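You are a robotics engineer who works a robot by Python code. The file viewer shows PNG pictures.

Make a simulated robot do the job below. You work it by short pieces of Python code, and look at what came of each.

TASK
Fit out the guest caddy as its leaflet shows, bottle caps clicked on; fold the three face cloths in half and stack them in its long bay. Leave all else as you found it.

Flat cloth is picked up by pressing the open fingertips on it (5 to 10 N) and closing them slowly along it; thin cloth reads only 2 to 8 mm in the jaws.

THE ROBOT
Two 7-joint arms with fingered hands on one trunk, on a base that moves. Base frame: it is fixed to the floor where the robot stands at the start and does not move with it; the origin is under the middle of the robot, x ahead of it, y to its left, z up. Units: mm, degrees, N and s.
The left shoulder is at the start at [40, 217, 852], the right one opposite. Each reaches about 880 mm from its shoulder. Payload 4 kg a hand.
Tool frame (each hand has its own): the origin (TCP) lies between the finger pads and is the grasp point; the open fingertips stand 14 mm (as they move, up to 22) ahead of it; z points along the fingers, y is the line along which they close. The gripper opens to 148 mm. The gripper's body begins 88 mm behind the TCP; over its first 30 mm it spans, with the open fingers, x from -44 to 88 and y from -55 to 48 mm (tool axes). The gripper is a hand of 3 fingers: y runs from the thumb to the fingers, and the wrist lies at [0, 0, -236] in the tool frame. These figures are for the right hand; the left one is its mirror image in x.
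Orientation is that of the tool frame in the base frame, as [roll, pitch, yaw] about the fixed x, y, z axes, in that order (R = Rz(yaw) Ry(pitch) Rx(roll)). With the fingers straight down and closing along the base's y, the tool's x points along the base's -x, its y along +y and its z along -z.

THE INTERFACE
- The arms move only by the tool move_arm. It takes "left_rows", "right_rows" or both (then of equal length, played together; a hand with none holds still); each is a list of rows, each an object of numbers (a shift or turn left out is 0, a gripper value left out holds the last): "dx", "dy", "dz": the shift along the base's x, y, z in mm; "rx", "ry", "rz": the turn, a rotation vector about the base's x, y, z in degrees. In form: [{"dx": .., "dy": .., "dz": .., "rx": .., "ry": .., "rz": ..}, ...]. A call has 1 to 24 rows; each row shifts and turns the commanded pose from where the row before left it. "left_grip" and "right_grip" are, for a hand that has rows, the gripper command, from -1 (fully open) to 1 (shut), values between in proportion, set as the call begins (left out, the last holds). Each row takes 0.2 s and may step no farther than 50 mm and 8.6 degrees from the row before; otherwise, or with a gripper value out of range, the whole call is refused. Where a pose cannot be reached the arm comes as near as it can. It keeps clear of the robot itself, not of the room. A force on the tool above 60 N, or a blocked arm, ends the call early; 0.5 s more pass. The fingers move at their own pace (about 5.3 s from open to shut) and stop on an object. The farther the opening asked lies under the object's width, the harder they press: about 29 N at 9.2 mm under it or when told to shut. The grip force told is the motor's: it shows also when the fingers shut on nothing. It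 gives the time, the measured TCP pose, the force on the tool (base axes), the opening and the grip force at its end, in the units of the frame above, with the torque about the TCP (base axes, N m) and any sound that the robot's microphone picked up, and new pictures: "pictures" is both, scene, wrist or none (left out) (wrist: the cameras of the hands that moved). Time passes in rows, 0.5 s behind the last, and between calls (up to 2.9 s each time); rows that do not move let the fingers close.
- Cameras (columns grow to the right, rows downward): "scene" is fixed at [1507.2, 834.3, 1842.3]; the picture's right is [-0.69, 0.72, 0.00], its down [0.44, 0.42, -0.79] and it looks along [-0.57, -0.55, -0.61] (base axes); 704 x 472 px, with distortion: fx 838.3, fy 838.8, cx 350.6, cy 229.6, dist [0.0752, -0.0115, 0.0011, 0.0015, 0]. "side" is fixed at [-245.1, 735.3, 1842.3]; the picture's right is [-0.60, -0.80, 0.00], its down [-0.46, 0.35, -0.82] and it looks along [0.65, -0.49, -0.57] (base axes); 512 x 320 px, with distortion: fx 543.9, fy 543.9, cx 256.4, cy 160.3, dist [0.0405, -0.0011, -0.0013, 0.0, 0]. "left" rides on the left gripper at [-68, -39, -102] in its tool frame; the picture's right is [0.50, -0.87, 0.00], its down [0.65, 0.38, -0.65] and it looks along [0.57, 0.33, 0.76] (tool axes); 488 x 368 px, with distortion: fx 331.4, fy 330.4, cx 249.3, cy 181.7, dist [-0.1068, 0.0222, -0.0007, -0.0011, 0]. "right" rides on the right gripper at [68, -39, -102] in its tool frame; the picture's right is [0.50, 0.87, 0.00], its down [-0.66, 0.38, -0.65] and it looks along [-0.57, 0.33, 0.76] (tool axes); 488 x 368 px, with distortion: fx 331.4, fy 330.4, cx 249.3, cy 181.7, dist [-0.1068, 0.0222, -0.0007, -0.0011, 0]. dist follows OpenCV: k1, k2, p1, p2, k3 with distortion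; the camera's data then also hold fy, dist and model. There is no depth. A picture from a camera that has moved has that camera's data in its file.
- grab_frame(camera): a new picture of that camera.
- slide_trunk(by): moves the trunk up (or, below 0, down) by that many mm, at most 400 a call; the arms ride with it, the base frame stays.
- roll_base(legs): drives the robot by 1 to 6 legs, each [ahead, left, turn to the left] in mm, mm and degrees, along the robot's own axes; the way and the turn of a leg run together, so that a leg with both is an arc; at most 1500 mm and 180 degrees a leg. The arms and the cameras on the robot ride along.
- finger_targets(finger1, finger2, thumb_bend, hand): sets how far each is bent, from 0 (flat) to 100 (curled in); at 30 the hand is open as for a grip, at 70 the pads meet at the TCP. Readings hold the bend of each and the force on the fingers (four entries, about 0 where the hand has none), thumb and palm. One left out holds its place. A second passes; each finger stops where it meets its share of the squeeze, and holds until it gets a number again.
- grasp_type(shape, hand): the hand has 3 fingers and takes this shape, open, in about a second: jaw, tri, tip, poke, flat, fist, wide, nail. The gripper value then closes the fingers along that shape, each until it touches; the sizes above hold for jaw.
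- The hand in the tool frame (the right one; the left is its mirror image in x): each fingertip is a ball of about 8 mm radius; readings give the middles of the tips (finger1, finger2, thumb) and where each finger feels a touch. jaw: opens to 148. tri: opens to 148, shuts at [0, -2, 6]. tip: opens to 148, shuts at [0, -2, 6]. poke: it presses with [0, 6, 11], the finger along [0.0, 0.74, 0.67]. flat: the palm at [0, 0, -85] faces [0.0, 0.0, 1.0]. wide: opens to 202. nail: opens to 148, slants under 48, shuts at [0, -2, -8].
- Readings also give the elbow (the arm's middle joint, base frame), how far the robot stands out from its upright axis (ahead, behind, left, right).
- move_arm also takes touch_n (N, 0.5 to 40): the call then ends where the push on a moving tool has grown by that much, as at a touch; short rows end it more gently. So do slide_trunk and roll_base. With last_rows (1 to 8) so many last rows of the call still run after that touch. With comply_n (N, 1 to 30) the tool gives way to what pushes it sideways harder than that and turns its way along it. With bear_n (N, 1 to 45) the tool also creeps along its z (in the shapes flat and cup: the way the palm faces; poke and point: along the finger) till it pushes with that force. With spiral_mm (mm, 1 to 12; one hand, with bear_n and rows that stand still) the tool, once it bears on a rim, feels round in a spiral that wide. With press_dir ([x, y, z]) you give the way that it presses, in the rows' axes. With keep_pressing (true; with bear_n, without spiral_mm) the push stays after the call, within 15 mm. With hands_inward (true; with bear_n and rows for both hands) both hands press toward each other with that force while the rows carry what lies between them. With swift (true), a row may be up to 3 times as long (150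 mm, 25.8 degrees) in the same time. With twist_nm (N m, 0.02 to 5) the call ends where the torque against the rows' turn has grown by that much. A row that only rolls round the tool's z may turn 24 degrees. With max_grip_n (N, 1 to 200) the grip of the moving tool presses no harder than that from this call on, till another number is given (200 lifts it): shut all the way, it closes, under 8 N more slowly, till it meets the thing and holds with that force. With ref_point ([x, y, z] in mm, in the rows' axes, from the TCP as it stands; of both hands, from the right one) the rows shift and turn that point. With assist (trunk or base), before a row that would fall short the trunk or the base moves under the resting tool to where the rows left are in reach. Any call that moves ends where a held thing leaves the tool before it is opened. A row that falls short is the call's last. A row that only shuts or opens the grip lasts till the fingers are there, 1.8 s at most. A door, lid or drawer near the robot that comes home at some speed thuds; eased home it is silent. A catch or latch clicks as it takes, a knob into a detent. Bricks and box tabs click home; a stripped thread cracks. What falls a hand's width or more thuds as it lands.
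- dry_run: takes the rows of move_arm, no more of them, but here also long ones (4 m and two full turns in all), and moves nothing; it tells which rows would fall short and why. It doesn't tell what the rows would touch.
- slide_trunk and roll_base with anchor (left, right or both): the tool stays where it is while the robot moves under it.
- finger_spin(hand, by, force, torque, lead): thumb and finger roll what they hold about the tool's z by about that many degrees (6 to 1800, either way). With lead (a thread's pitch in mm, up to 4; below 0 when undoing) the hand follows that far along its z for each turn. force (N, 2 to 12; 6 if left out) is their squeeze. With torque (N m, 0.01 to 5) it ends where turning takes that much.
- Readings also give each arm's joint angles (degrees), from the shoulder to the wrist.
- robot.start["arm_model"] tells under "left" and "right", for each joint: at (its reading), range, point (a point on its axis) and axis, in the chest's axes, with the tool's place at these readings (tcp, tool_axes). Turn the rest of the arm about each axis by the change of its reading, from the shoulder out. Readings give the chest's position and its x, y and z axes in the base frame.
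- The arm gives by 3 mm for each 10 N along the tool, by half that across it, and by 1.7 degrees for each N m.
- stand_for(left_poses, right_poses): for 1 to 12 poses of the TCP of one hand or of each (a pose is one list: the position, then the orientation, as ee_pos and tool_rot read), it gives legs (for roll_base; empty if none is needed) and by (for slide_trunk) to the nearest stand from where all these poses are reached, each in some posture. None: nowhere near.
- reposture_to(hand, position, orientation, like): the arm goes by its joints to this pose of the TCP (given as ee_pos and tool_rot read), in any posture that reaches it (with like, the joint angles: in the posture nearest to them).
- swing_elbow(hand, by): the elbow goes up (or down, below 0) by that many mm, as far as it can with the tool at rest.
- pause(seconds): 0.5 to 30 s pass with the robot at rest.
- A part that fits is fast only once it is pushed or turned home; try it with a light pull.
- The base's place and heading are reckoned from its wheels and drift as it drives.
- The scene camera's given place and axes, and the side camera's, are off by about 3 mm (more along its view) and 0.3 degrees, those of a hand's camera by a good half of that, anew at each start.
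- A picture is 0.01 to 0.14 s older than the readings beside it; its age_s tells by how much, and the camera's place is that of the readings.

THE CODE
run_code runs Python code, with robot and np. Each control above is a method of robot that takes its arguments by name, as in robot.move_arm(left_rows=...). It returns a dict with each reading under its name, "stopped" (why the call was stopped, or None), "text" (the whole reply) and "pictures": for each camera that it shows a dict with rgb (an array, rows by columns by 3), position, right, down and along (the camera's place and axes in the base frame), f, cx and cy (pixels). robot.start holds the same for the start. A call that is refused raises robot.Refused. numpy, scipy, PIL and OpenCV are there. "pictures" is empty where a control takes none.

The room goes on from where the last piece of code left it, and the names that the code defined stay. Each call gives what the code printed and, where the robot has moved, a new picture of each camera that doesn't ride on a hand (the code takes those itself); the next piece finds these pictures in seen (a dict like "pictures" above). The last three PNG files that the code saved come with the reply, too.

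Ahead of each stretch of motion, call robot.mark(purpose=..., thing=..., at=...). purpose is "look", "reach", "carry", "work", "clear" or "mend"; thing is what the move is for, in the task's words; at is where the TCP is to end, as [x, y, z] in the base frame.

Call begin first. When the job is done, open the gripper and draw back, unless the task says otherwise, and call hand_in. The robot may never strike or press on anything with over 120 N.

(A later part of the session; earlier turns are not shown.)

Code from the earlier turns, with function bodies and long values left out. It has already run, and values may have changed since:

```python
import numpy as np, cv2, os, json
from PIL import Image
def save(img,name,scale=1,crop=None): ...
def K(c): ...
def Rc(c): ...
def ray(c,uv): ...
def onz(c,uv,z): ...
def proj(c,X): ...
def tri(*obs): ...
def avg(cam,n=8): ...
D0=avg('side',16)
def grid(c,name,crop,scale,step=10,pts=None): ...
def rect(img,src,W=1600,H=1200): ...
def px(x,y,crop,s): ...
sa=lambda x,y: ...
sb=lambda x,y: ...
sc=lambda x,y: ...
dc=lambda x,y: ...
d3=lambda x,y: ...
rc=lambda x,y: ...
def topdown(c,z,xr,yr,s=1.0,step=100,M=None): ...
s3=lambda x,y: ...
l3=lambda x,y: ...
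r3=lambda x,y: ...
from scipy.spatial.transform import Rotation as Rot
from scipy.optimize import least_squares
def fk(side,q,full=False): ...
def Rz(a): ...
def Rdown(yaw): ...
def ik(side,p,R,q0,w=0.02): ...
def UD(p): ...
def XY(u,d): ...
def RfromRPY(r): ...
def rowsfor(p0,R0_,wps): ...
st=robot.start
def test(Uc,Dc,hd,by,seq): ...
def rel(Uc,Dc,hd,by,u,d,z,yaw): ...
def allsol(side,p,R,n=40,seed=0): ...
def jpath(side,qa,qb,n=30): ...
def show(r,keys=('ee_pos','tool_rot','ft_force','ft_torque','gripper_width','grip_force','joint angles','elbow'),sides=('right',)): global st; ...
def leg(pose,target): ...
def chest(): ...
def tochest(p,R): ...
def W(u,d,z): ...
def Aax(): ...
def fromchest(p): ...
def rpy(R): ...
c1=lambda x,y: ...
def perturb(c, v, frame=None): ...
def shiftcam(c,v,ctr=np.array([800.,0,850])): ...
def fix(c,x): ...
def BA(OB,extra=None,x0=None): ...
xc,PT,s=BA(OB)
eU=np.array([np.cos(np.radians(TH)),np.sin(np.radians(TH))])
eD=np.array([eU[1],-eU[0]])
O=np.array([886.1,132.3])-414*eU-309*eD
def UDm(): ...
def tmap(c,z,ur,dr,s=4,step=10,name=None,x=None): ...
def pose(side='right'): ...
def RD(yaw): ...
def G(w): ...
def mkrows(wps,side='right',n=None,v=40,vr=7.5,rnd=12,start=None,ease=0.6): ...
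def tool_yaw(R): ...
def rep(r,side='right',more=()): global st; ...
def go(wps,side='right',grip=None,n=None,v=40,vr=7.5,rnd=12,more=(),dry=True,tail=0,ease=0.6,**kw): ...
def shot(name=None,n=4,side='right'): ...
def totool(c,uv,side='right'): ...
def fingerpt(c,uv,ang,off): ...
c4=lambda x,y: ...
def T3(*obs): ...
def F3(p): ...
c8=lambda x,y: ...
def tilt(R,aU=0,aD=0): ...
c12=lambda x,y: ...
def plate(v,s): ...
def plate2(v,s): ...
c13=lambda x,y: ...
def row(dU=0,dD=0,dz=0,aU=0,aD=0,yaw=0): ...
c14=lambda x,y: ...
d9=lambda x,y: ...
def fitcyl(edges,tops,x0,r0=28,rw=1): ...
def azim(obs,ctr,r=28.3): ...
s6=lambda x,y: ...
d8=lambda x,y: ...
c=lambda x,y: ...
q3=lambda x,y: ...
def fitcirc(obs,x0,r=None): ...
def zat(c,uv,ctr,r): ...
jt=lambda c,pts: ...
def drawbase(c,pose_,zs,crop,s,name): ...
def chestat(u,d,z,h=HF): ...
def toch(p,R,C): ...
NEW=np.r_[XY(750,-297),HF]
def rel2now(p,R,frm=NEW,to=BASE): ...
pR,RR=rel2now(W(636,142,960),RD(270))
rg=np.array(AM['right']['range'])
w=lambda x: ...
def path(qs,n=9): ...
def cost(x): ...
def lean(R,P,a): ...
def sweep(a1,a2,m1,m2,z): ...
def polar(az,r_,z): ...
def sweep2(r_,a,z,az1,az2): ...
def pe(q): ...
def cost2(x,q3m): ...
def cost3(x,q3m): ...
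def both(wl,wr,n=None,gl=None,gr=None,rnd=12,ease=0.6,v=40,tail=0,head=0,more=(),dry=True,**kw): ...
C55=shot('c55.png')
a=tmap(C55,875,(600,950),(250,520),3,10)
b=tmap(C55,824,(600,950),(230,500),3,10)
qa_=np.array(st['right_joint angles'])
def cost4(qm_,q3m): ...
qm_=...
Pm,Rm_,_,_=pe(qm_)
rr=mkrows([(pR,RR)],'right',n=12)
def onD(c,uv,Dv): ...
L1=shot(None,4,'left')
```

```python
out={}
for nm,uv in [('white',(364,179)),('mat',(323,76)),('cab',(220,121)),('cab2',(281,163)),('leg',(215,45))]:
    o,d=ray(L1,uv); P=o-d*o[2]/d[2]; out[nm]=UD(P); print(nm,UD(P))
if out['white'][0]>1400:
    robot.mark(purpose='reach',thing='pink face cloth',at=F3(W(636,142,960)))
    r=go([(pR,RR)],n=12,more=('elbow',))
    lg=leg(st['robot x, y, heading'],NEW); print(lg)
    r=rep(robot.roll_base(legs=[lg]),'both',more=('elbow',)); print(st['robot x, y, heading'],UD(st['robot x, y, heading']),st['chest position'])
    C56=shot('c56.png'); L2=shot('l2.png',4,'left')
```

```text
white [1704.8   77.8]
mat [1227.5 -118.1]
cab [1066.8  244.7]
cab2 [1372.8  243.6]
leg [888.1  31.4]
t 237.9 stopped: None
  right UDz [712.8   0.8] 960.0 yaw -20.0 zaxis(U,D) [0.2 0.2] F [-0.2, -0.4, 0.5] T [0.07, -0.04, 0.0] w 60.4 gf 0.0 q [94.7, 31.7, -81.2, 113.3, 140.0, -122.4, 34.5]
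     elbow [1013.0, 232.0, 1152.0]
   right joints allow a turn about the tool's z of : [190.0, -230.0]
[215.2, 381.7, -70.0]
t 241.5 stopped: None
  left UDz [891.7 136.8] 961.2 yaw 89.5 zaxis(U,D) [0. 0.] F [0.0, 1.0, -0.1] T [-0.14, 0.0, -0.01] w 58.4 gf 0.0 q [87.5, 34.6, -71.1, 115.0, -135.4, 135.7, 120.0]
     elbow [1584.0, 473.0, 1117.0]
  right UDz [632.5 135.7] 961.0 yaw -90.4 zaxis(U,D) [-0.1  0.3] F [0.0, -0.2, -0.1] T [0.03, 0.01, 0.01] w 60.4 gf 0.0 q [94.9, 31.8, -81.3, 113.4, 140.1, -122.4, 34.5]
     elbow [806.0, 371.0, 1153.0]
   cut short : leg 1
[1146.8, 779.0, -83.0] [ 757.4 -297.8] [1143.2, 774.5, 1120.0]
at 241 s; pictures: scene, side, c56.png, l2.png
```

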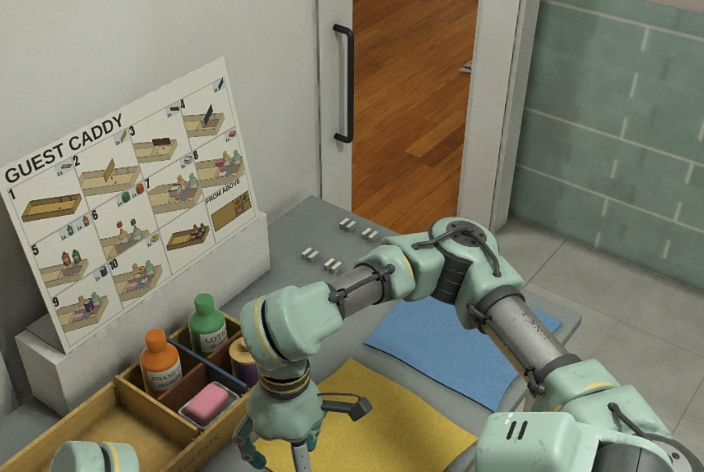

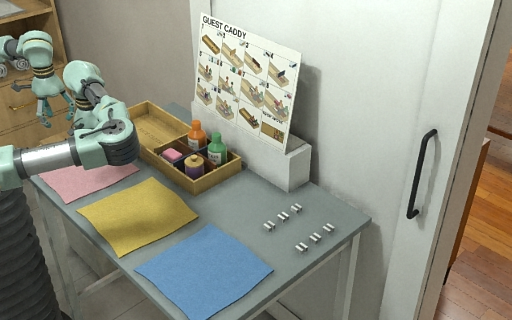

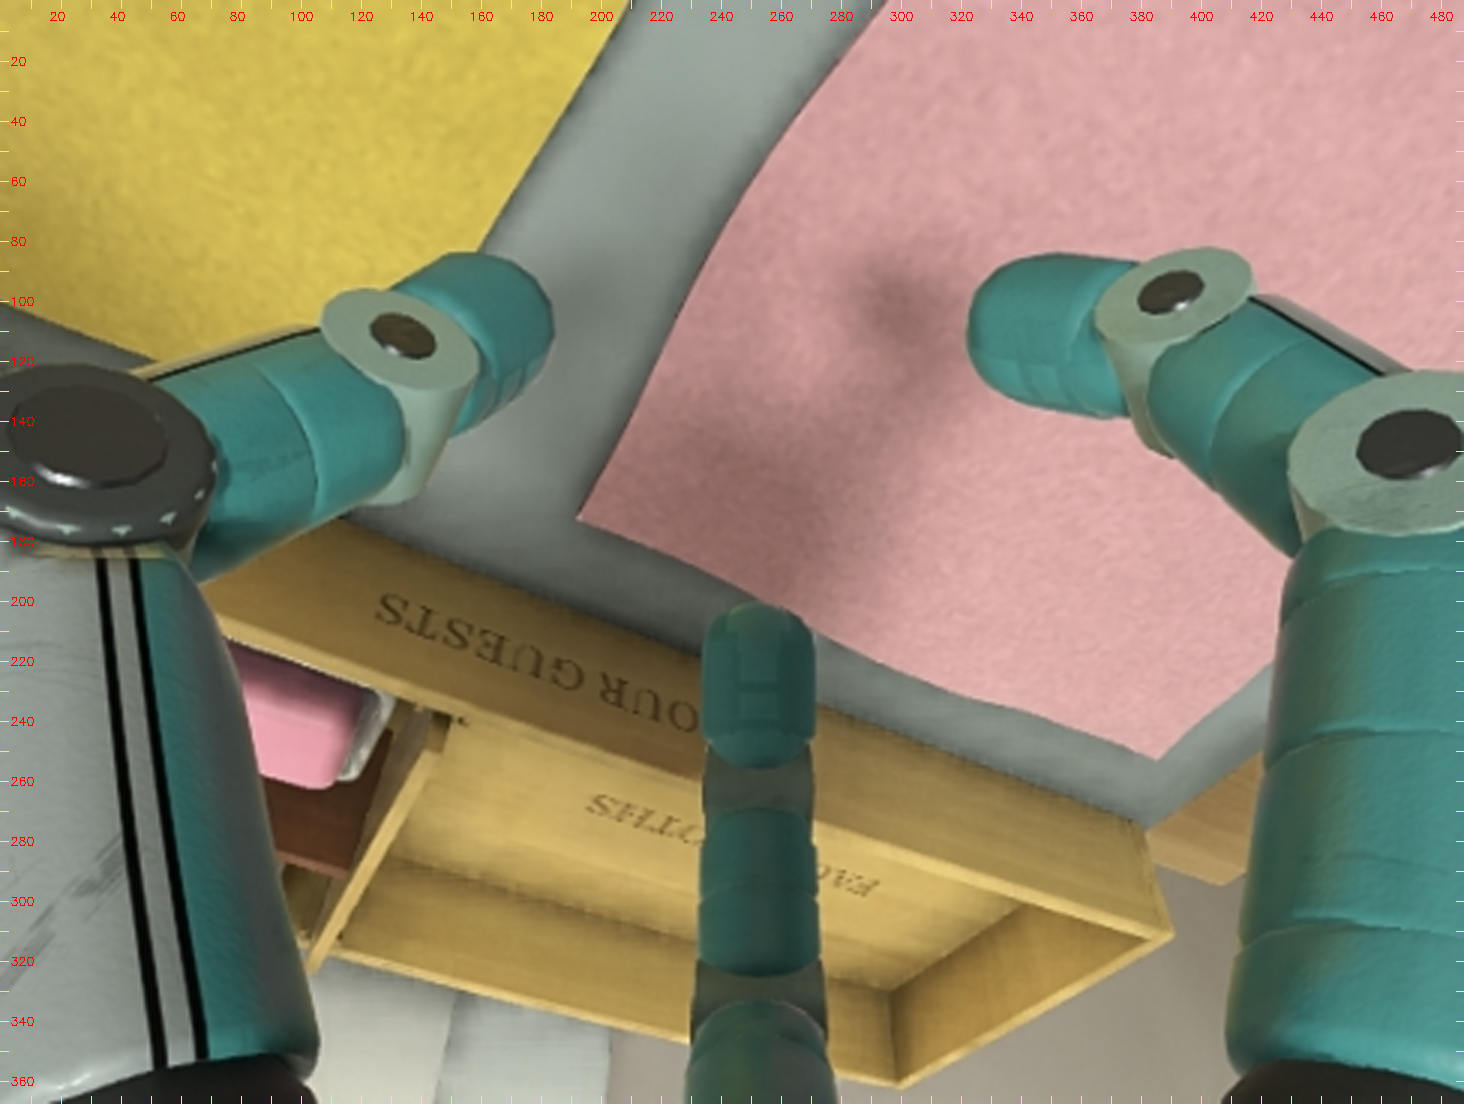

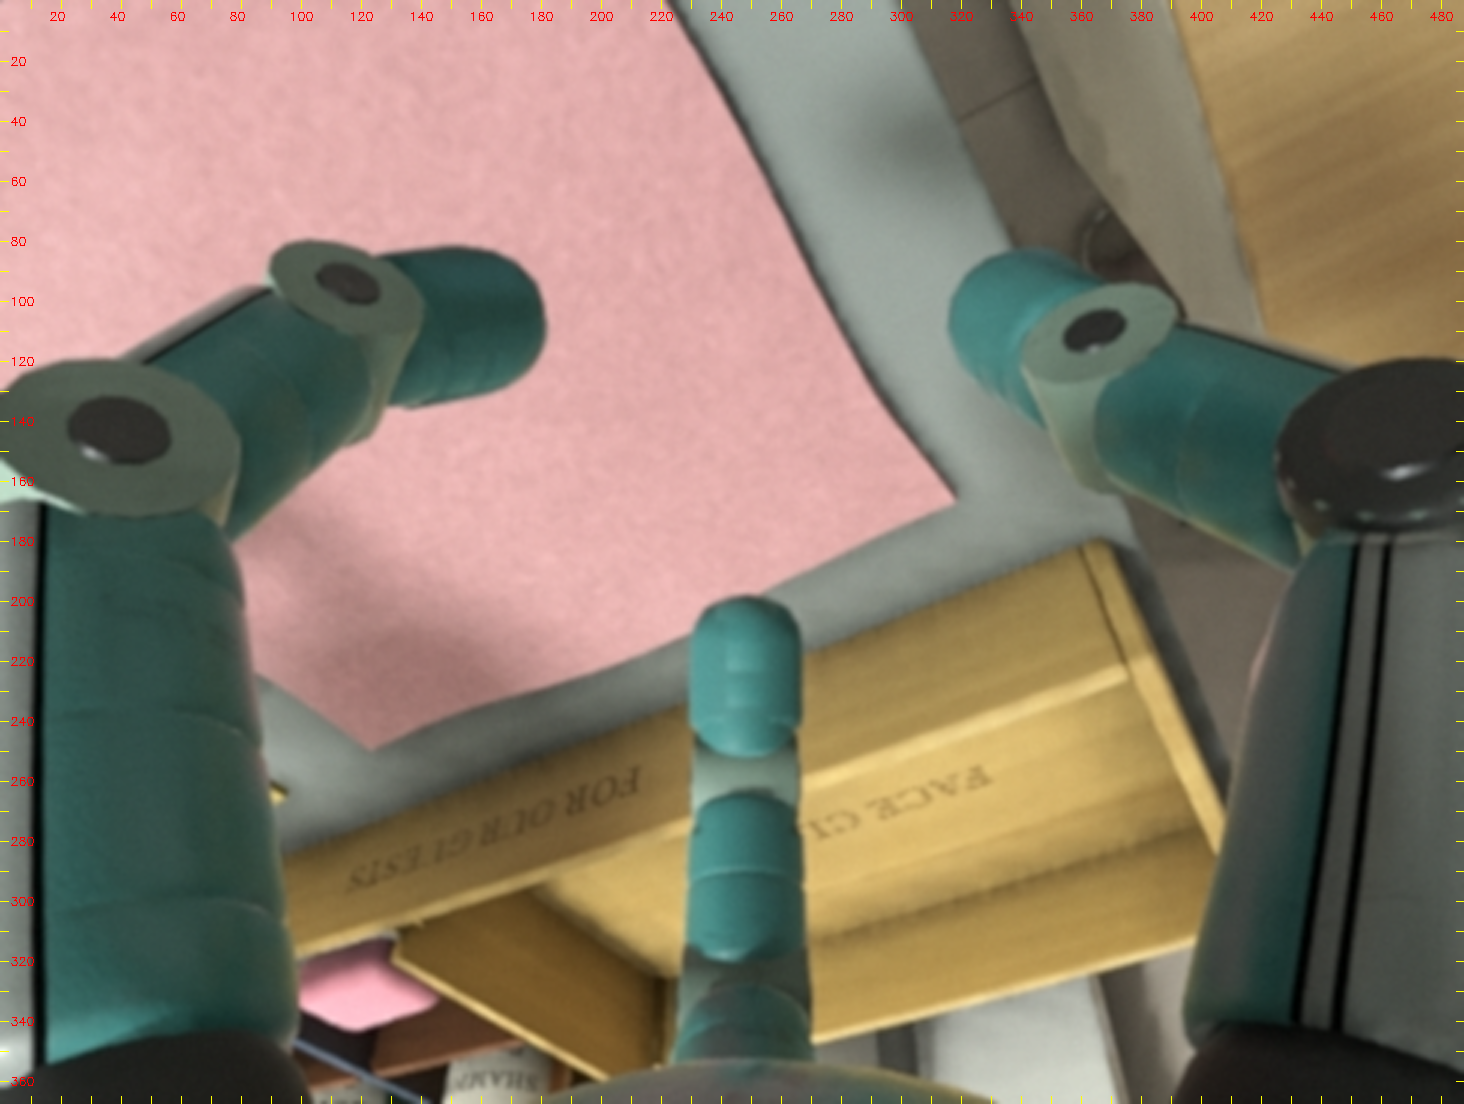

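```python
print([l for l in r['text'].split('\n') if not l.startswith('left') and not l.startswith('right')])
L2['id']='L'
_fix0=fix
xl=np.zeros(6)
def fix(c,x):
    if c.get('id')=='L': return perturb(c,xl)
    return _fix0(c,x)
def shot(name=None,n=4,side='right'):
    c=avg(side,n); c['id']='H1' if side=='right' else 'L'; c['tool']=pose(side)
    if name: grid(c,name,(0,0,488,368),3)
    return c
a=tmap(C56,823,(580,950),(60,340),3,10); b=tmap(L2,823,(580,950),(60,340),3,10)
Image.fromarray(np.vstack([a,b])).save('m1.png')
a=tmap(C56,875,(580,950),(280,520),3,10); b=tmap(L2,875,(580,950),(280,520),3,10)
Image.fromarray(np.vstack([a,b])).save('m2.png')
```

```text
['time_s: 241.5', 'trunk travel left (down, up): [-291.0, 215.0]', 'robot x, y, heading: [1146.8, 779.0, -83.0]', 'stands out: [500.0, 280.0, 470.0, 450.0]', 'chest position: [1143.2, 774.5, 1120.0]', 'chest axes: [[0.1203, -0.9927, -0.0044], [0.9927, 0.1203, 0.0005], [0.0, -0.0044, 1.0]]', 'cut short: leg 1']
at 241 s; pictures: m1.png, m2.png
```

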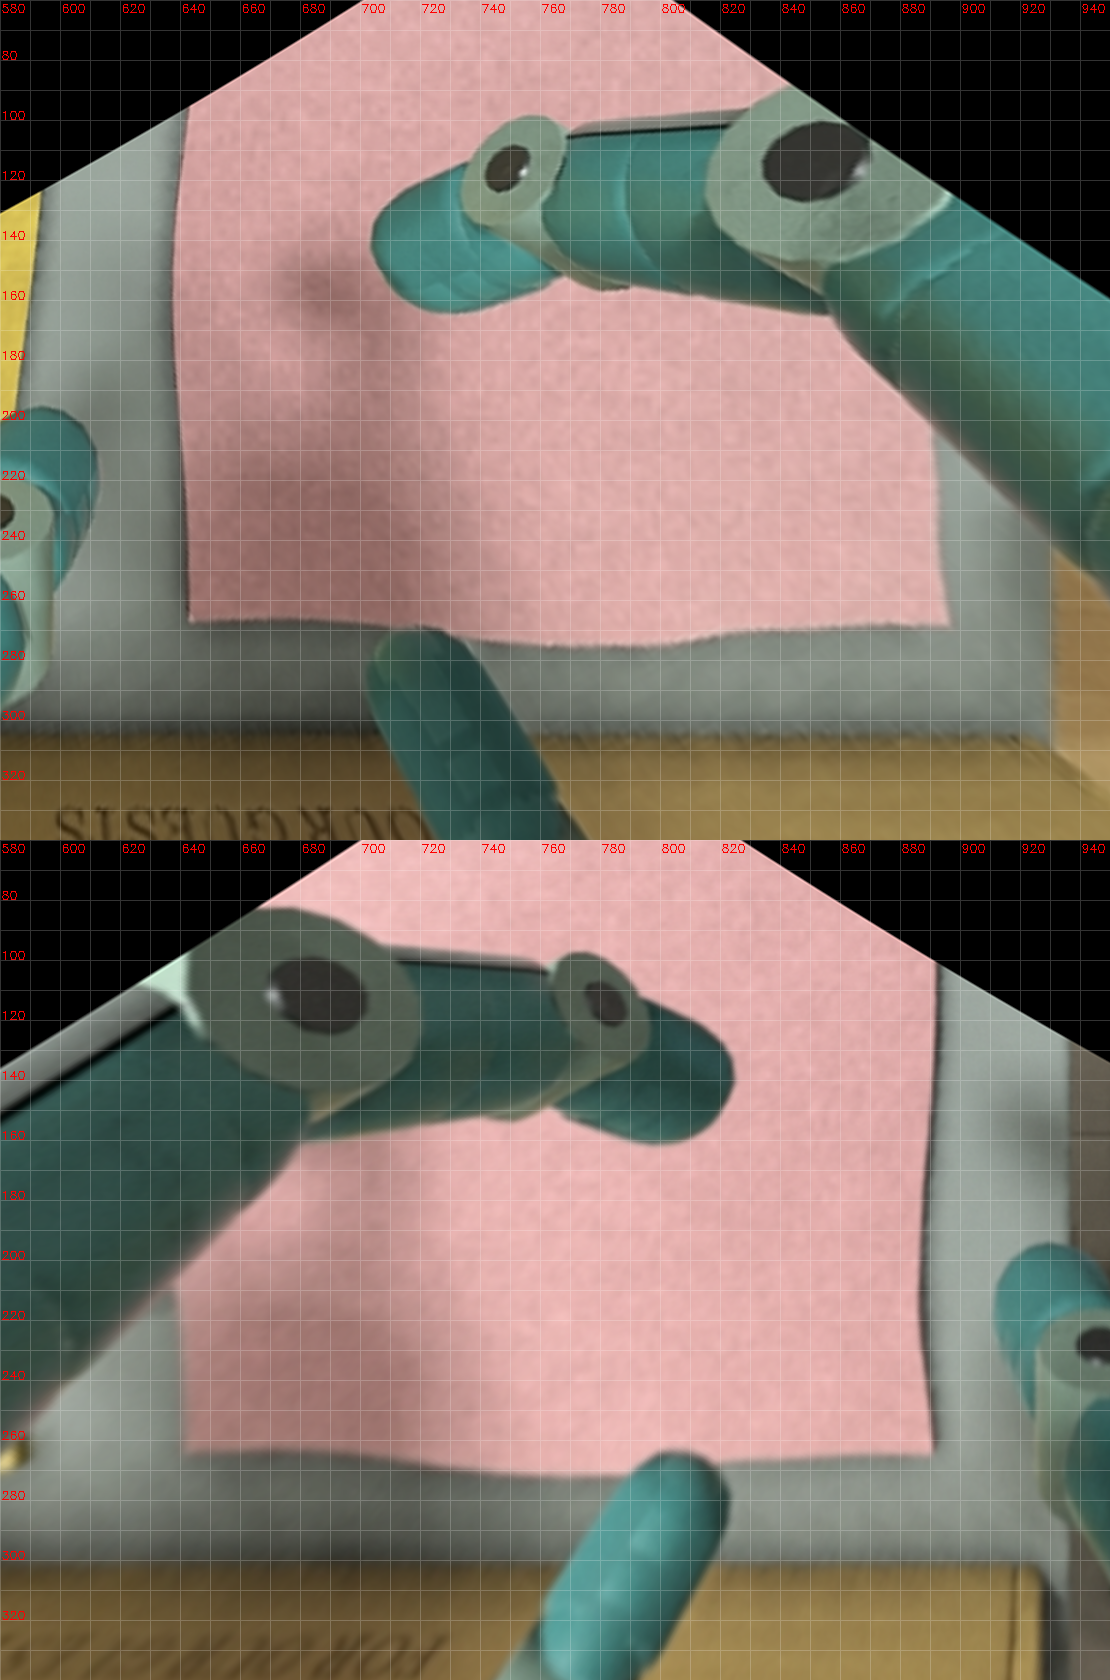

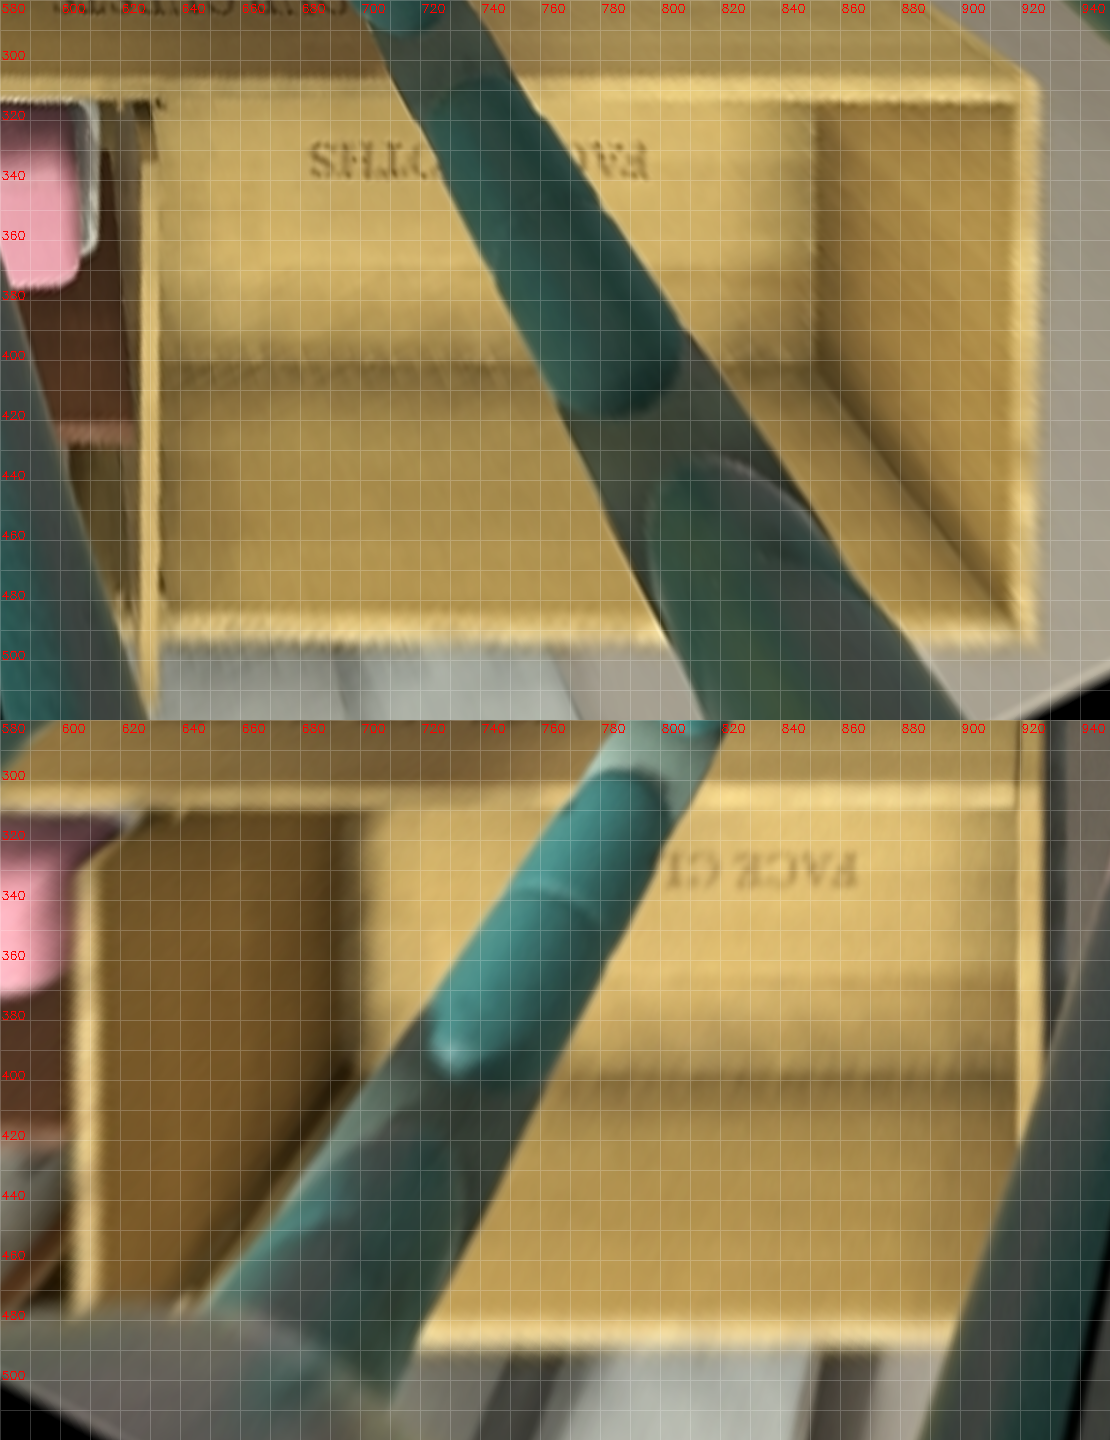

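```python
RR_,RL_=RD(270),RD(90)
robot.mark(purpose='reach',thing='pink face cloth',at=F3(W(636.5,141,837)))
r=both([(W(892,140,843),RL_)],[(W(636.5,141,843),RR_)],n=6,ease=0.7)
Z=[{'dz':0.}]
r=rep(robot.move_arm(left_rows=Z*4,right_rows=Z*4,bear_n=7),'both',more=('fingertips','finger forces','mean force'))
print(r['text'].split('\n')[-3:])
C57=shot(); L3=shot(side='left')
def pair(cl,cr,name='p.png',s=2): Image.fromarray(cv2.resize(np.hstack([cr['rgb'],cl['rgb']]),None,fx=s,fy=s,interpolation=cv2.INTER_CUBIC)).save(name)
pair(L3,C57)
a=tmap(C57,823,(590,730),(70,210),5,10); b=tmap(L3,823,(800,940),(70,210),5,10)
Image.fromarray(np.hstack([a,b])).save('m1.png')
```

```text
t 243.3 stopped: None
  left UDz [892.6 140.5] 842.7 yaw 90.1 zaxis(U,D) [-0.  -0.1] F [-0.8, 1.5, 0.2] T [-0.25, -0.13, 0.02] w 58.4 gf 0.1 q [73.1, 35.4, -75.1, 115.2, -144.2, 124.6, 124.1]
  right UDz [637.2 141.3] 843.2 yaw -89.9 zaxis(U,D) [-0.2  0.1] F [-0.1, 0.1, 0.8] T [-0.02, -0.02, 0.02] w 60.4 gf 0.0 q [77.5, 31.0, -81.0, 113.0, 121.1, -119.1, 30.2]
   left joints allow a turn about the tool's z of : [320.0, -60.0]
   right joints allow a turn about the tool's z of : [180.0, -230.0]
t 244.8 stopped: None
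  left UDz [892.6 140.2] 837.3 yaw 90.1 zaxis(U,D) [-0.3  0. ] F [0.2, 0.5, 6.1] T [-0.1, 0.06, 0.0] w 59.2 gf 0.0 q [72.3, 35.5, -75.1, 115.2, -144.6, 123.8, 124.2]
     fingertips [[-33.1, 19.4, 5.7], [32.8, 19.3, 5.9], [0.0, -37.6, 6.0]]
     finger forces [0.0, 0.1, 0.0, 0.0, 0.1, 0.0]
     mean force [-0.09, 0.74, 3.49]
  right UDz [637.3 141.1] 837.5 yaw -89.8 zaxis(U,D) [0.  0.1] F [0.2, -0.2, 5.0] T [0.06, -0.09, 0.0] w 60.8 gf 0.0 q [76.6, 31.1, -80.8, 112.7, 120.1, -118.6, 29.5]
     fingertips [[32.7, 18.5, 5.0], [-33.0, 18.7, 6.7], [0.3, -38.1, 5.5]]
     finger forces [0.0, 0.0, 0.0, 0.0, 0.1, 0.1]
     mean force [-0.19, -0.17, 2.77]
   left_mean force : [-0.09, 0.74, 3.49]
   right_mean force : [-0.19, -0.17, 2.77]
   left joints allow a turn about the tool's z of : [320.0, -60.0]
   right joints allow a turn about the tool's z of : [160.0, -220.0]
['stands out: [510.0, 280.0, 480.0, 440.0]', 'chest position: [1143.9, 775.2, 1120.7]', 'chest axes: [[0.1206, -0.9927, -0.0037], [0.9927, 0.1206, -0.0002], [0.0007, -0.0037, 1.0]]']
at 245 s; pictures: scene, side, p.png, m1.png
```

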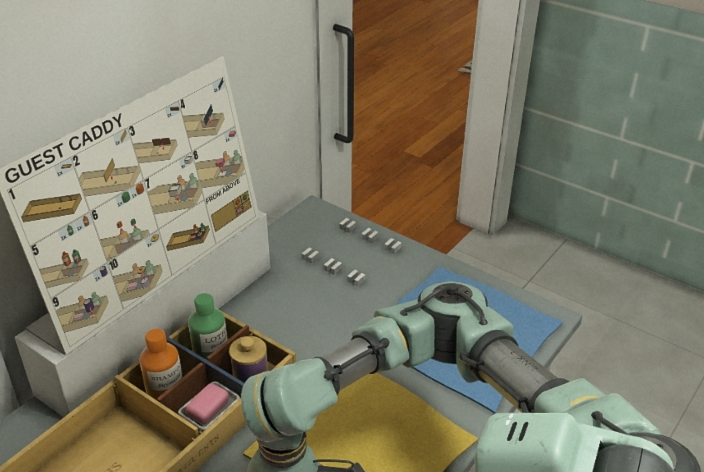

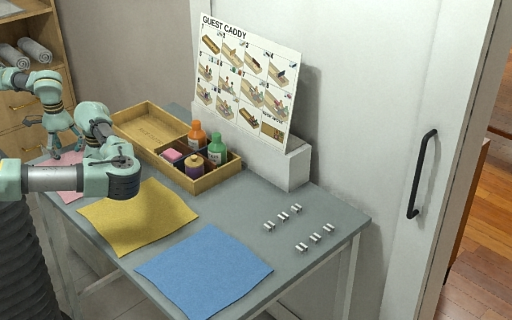

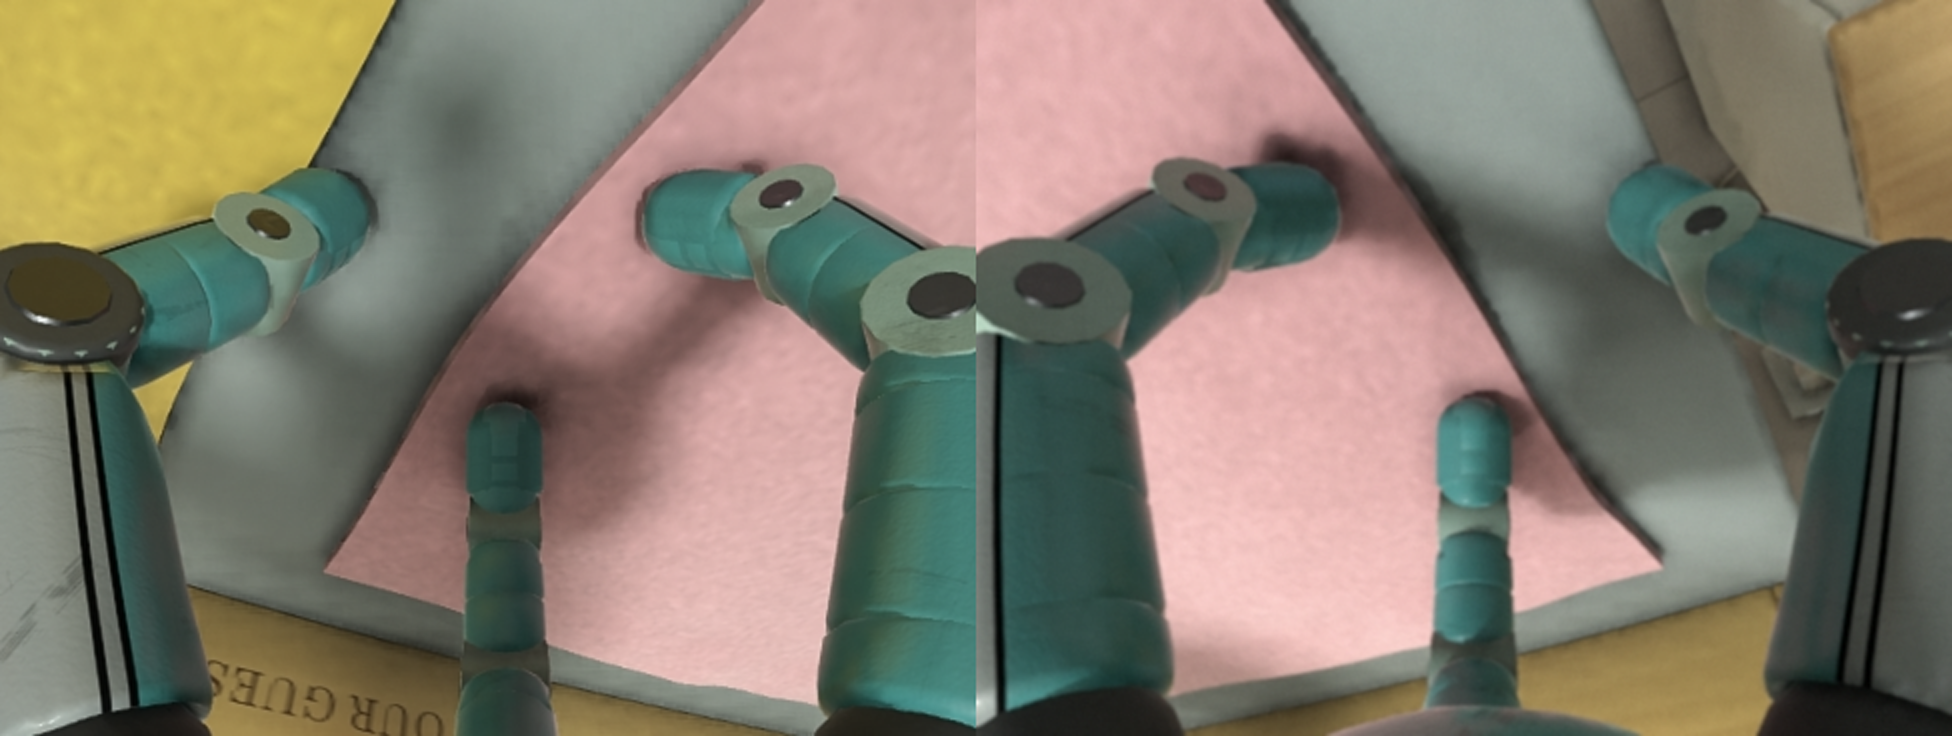

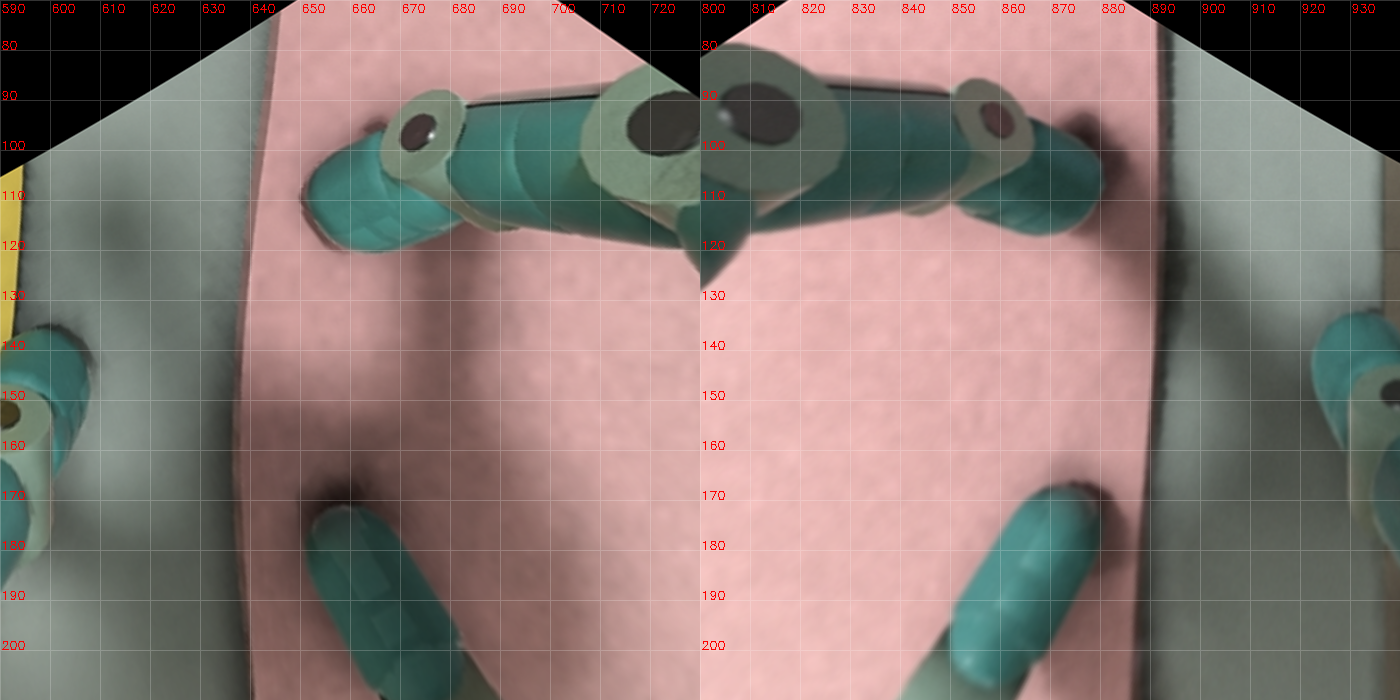

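```python
robot.mark(purpose='work',thing='pink face cloth',at=F3(W(651.5,141,837)))
r=rep(robot.move_arm(left_rows=[row(dU=-1.32)]*11+Z*3,right_rows=[row(dU=1.35)]*11+Z*3,left_grip=1,right_grip=1,bear_n=7),'both',more=('fingertips','finger forces','bend'))
C58=shot(); L4=shot(side='left'); pair(L4,C58)
```

```text
t 248.3 stopped: None
  left UDz [878.  139.9] 830.3 yaw 90.1 zaxis(U,D) [-0.  -0.1] F [-0.8, 0.9, 1.0] T [-0.17, 0.03, 0.01] w 3.6 gf 29.4 q [71.8, 33.2, -75.8, 114.3, -145.6, 123.9, 125.6]
     fingertips [[-8.4, -2.3, -1.8], [7.4, -6.4, -4.4], [-0.2, 22.3, -9.6]]
     finger forces [0.0, 0.0, 0.0, 0.1, 0.1, 0.1]
     bend [73.0, 75.0, 92.0]
  right UDz [651.1 140.7] 835.7 yaw -89.9 zaxis(U,D) [-0.2  0.1] F [-0.7, -1.4, 1.8] T [0.01, -0.09, 0.01] w 10.0 gf 29.2 q [77.0, 28.9, -81.8, 112.1, 119.7, -118.3, 31.0]
     fingertips [[8.4, 5.1, -1.6], [-13.6, 8.2, 3.6], [0.6, 2.3, 3.3]]
     finger forces [0.1, 0.1, 0.0, 0.1, 0.1, 0.0]
     bend [72.0, 67.0, 70.0]
   left_mean force : [-0.45, 0.91, 0.64]
   right_mean force : [-1.21, -1.98, 4.56]
   left joints allow a turn about the tool's z of : [320.0, -60.0]
   right joints allow a turn about the tool's z of : [180.0, -230.0]
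at 248 s; pictures: scene, side, p.png
```

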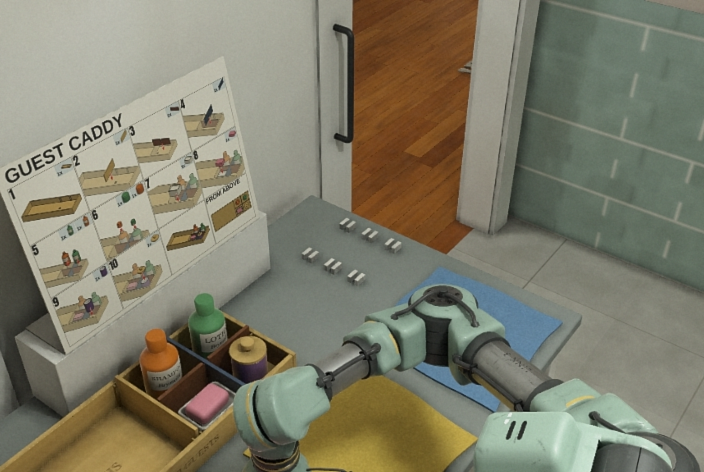

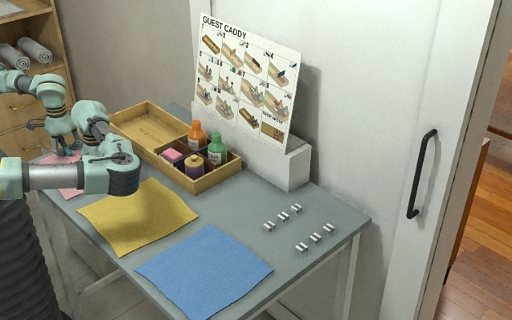

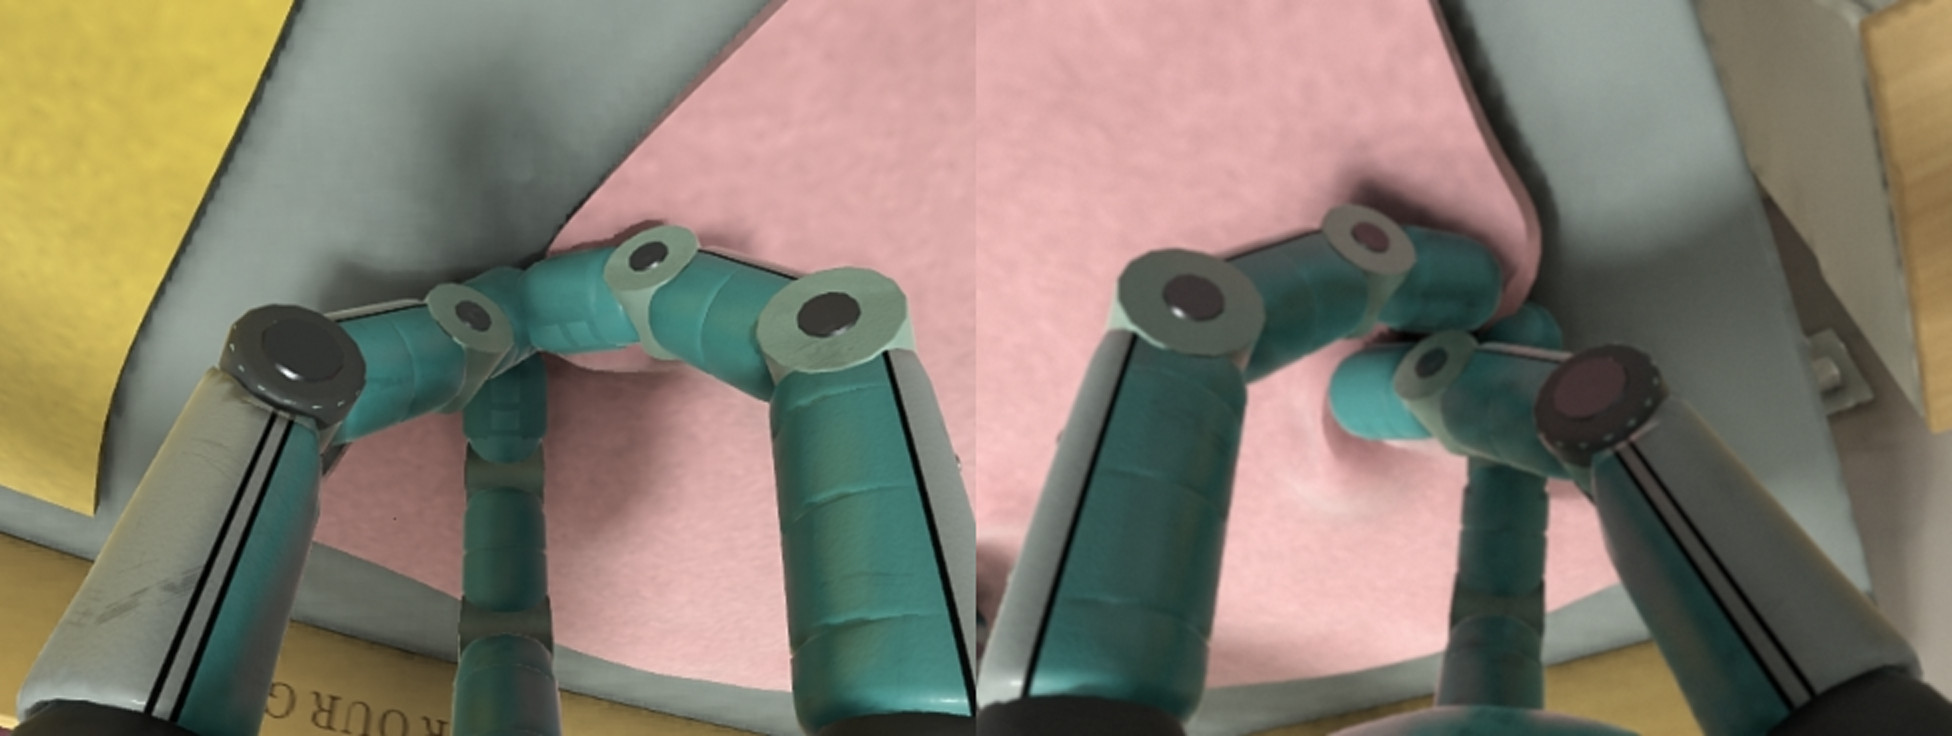

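```python
grid(C58,'g1.png',(130,60,410,270),5); grid(L4,'g2.png',(90,60,370,290),5)
a=tmap(C58,824,(580,950),(60,320),3,10); b=tmap(L4,824,(580,950),(60,320),3,10)
Image.fromarray(np.vstack([a,b])).save('m1.png')
```

```text
at 248 s; pictures: g1.png, g2.png, m1.png
```

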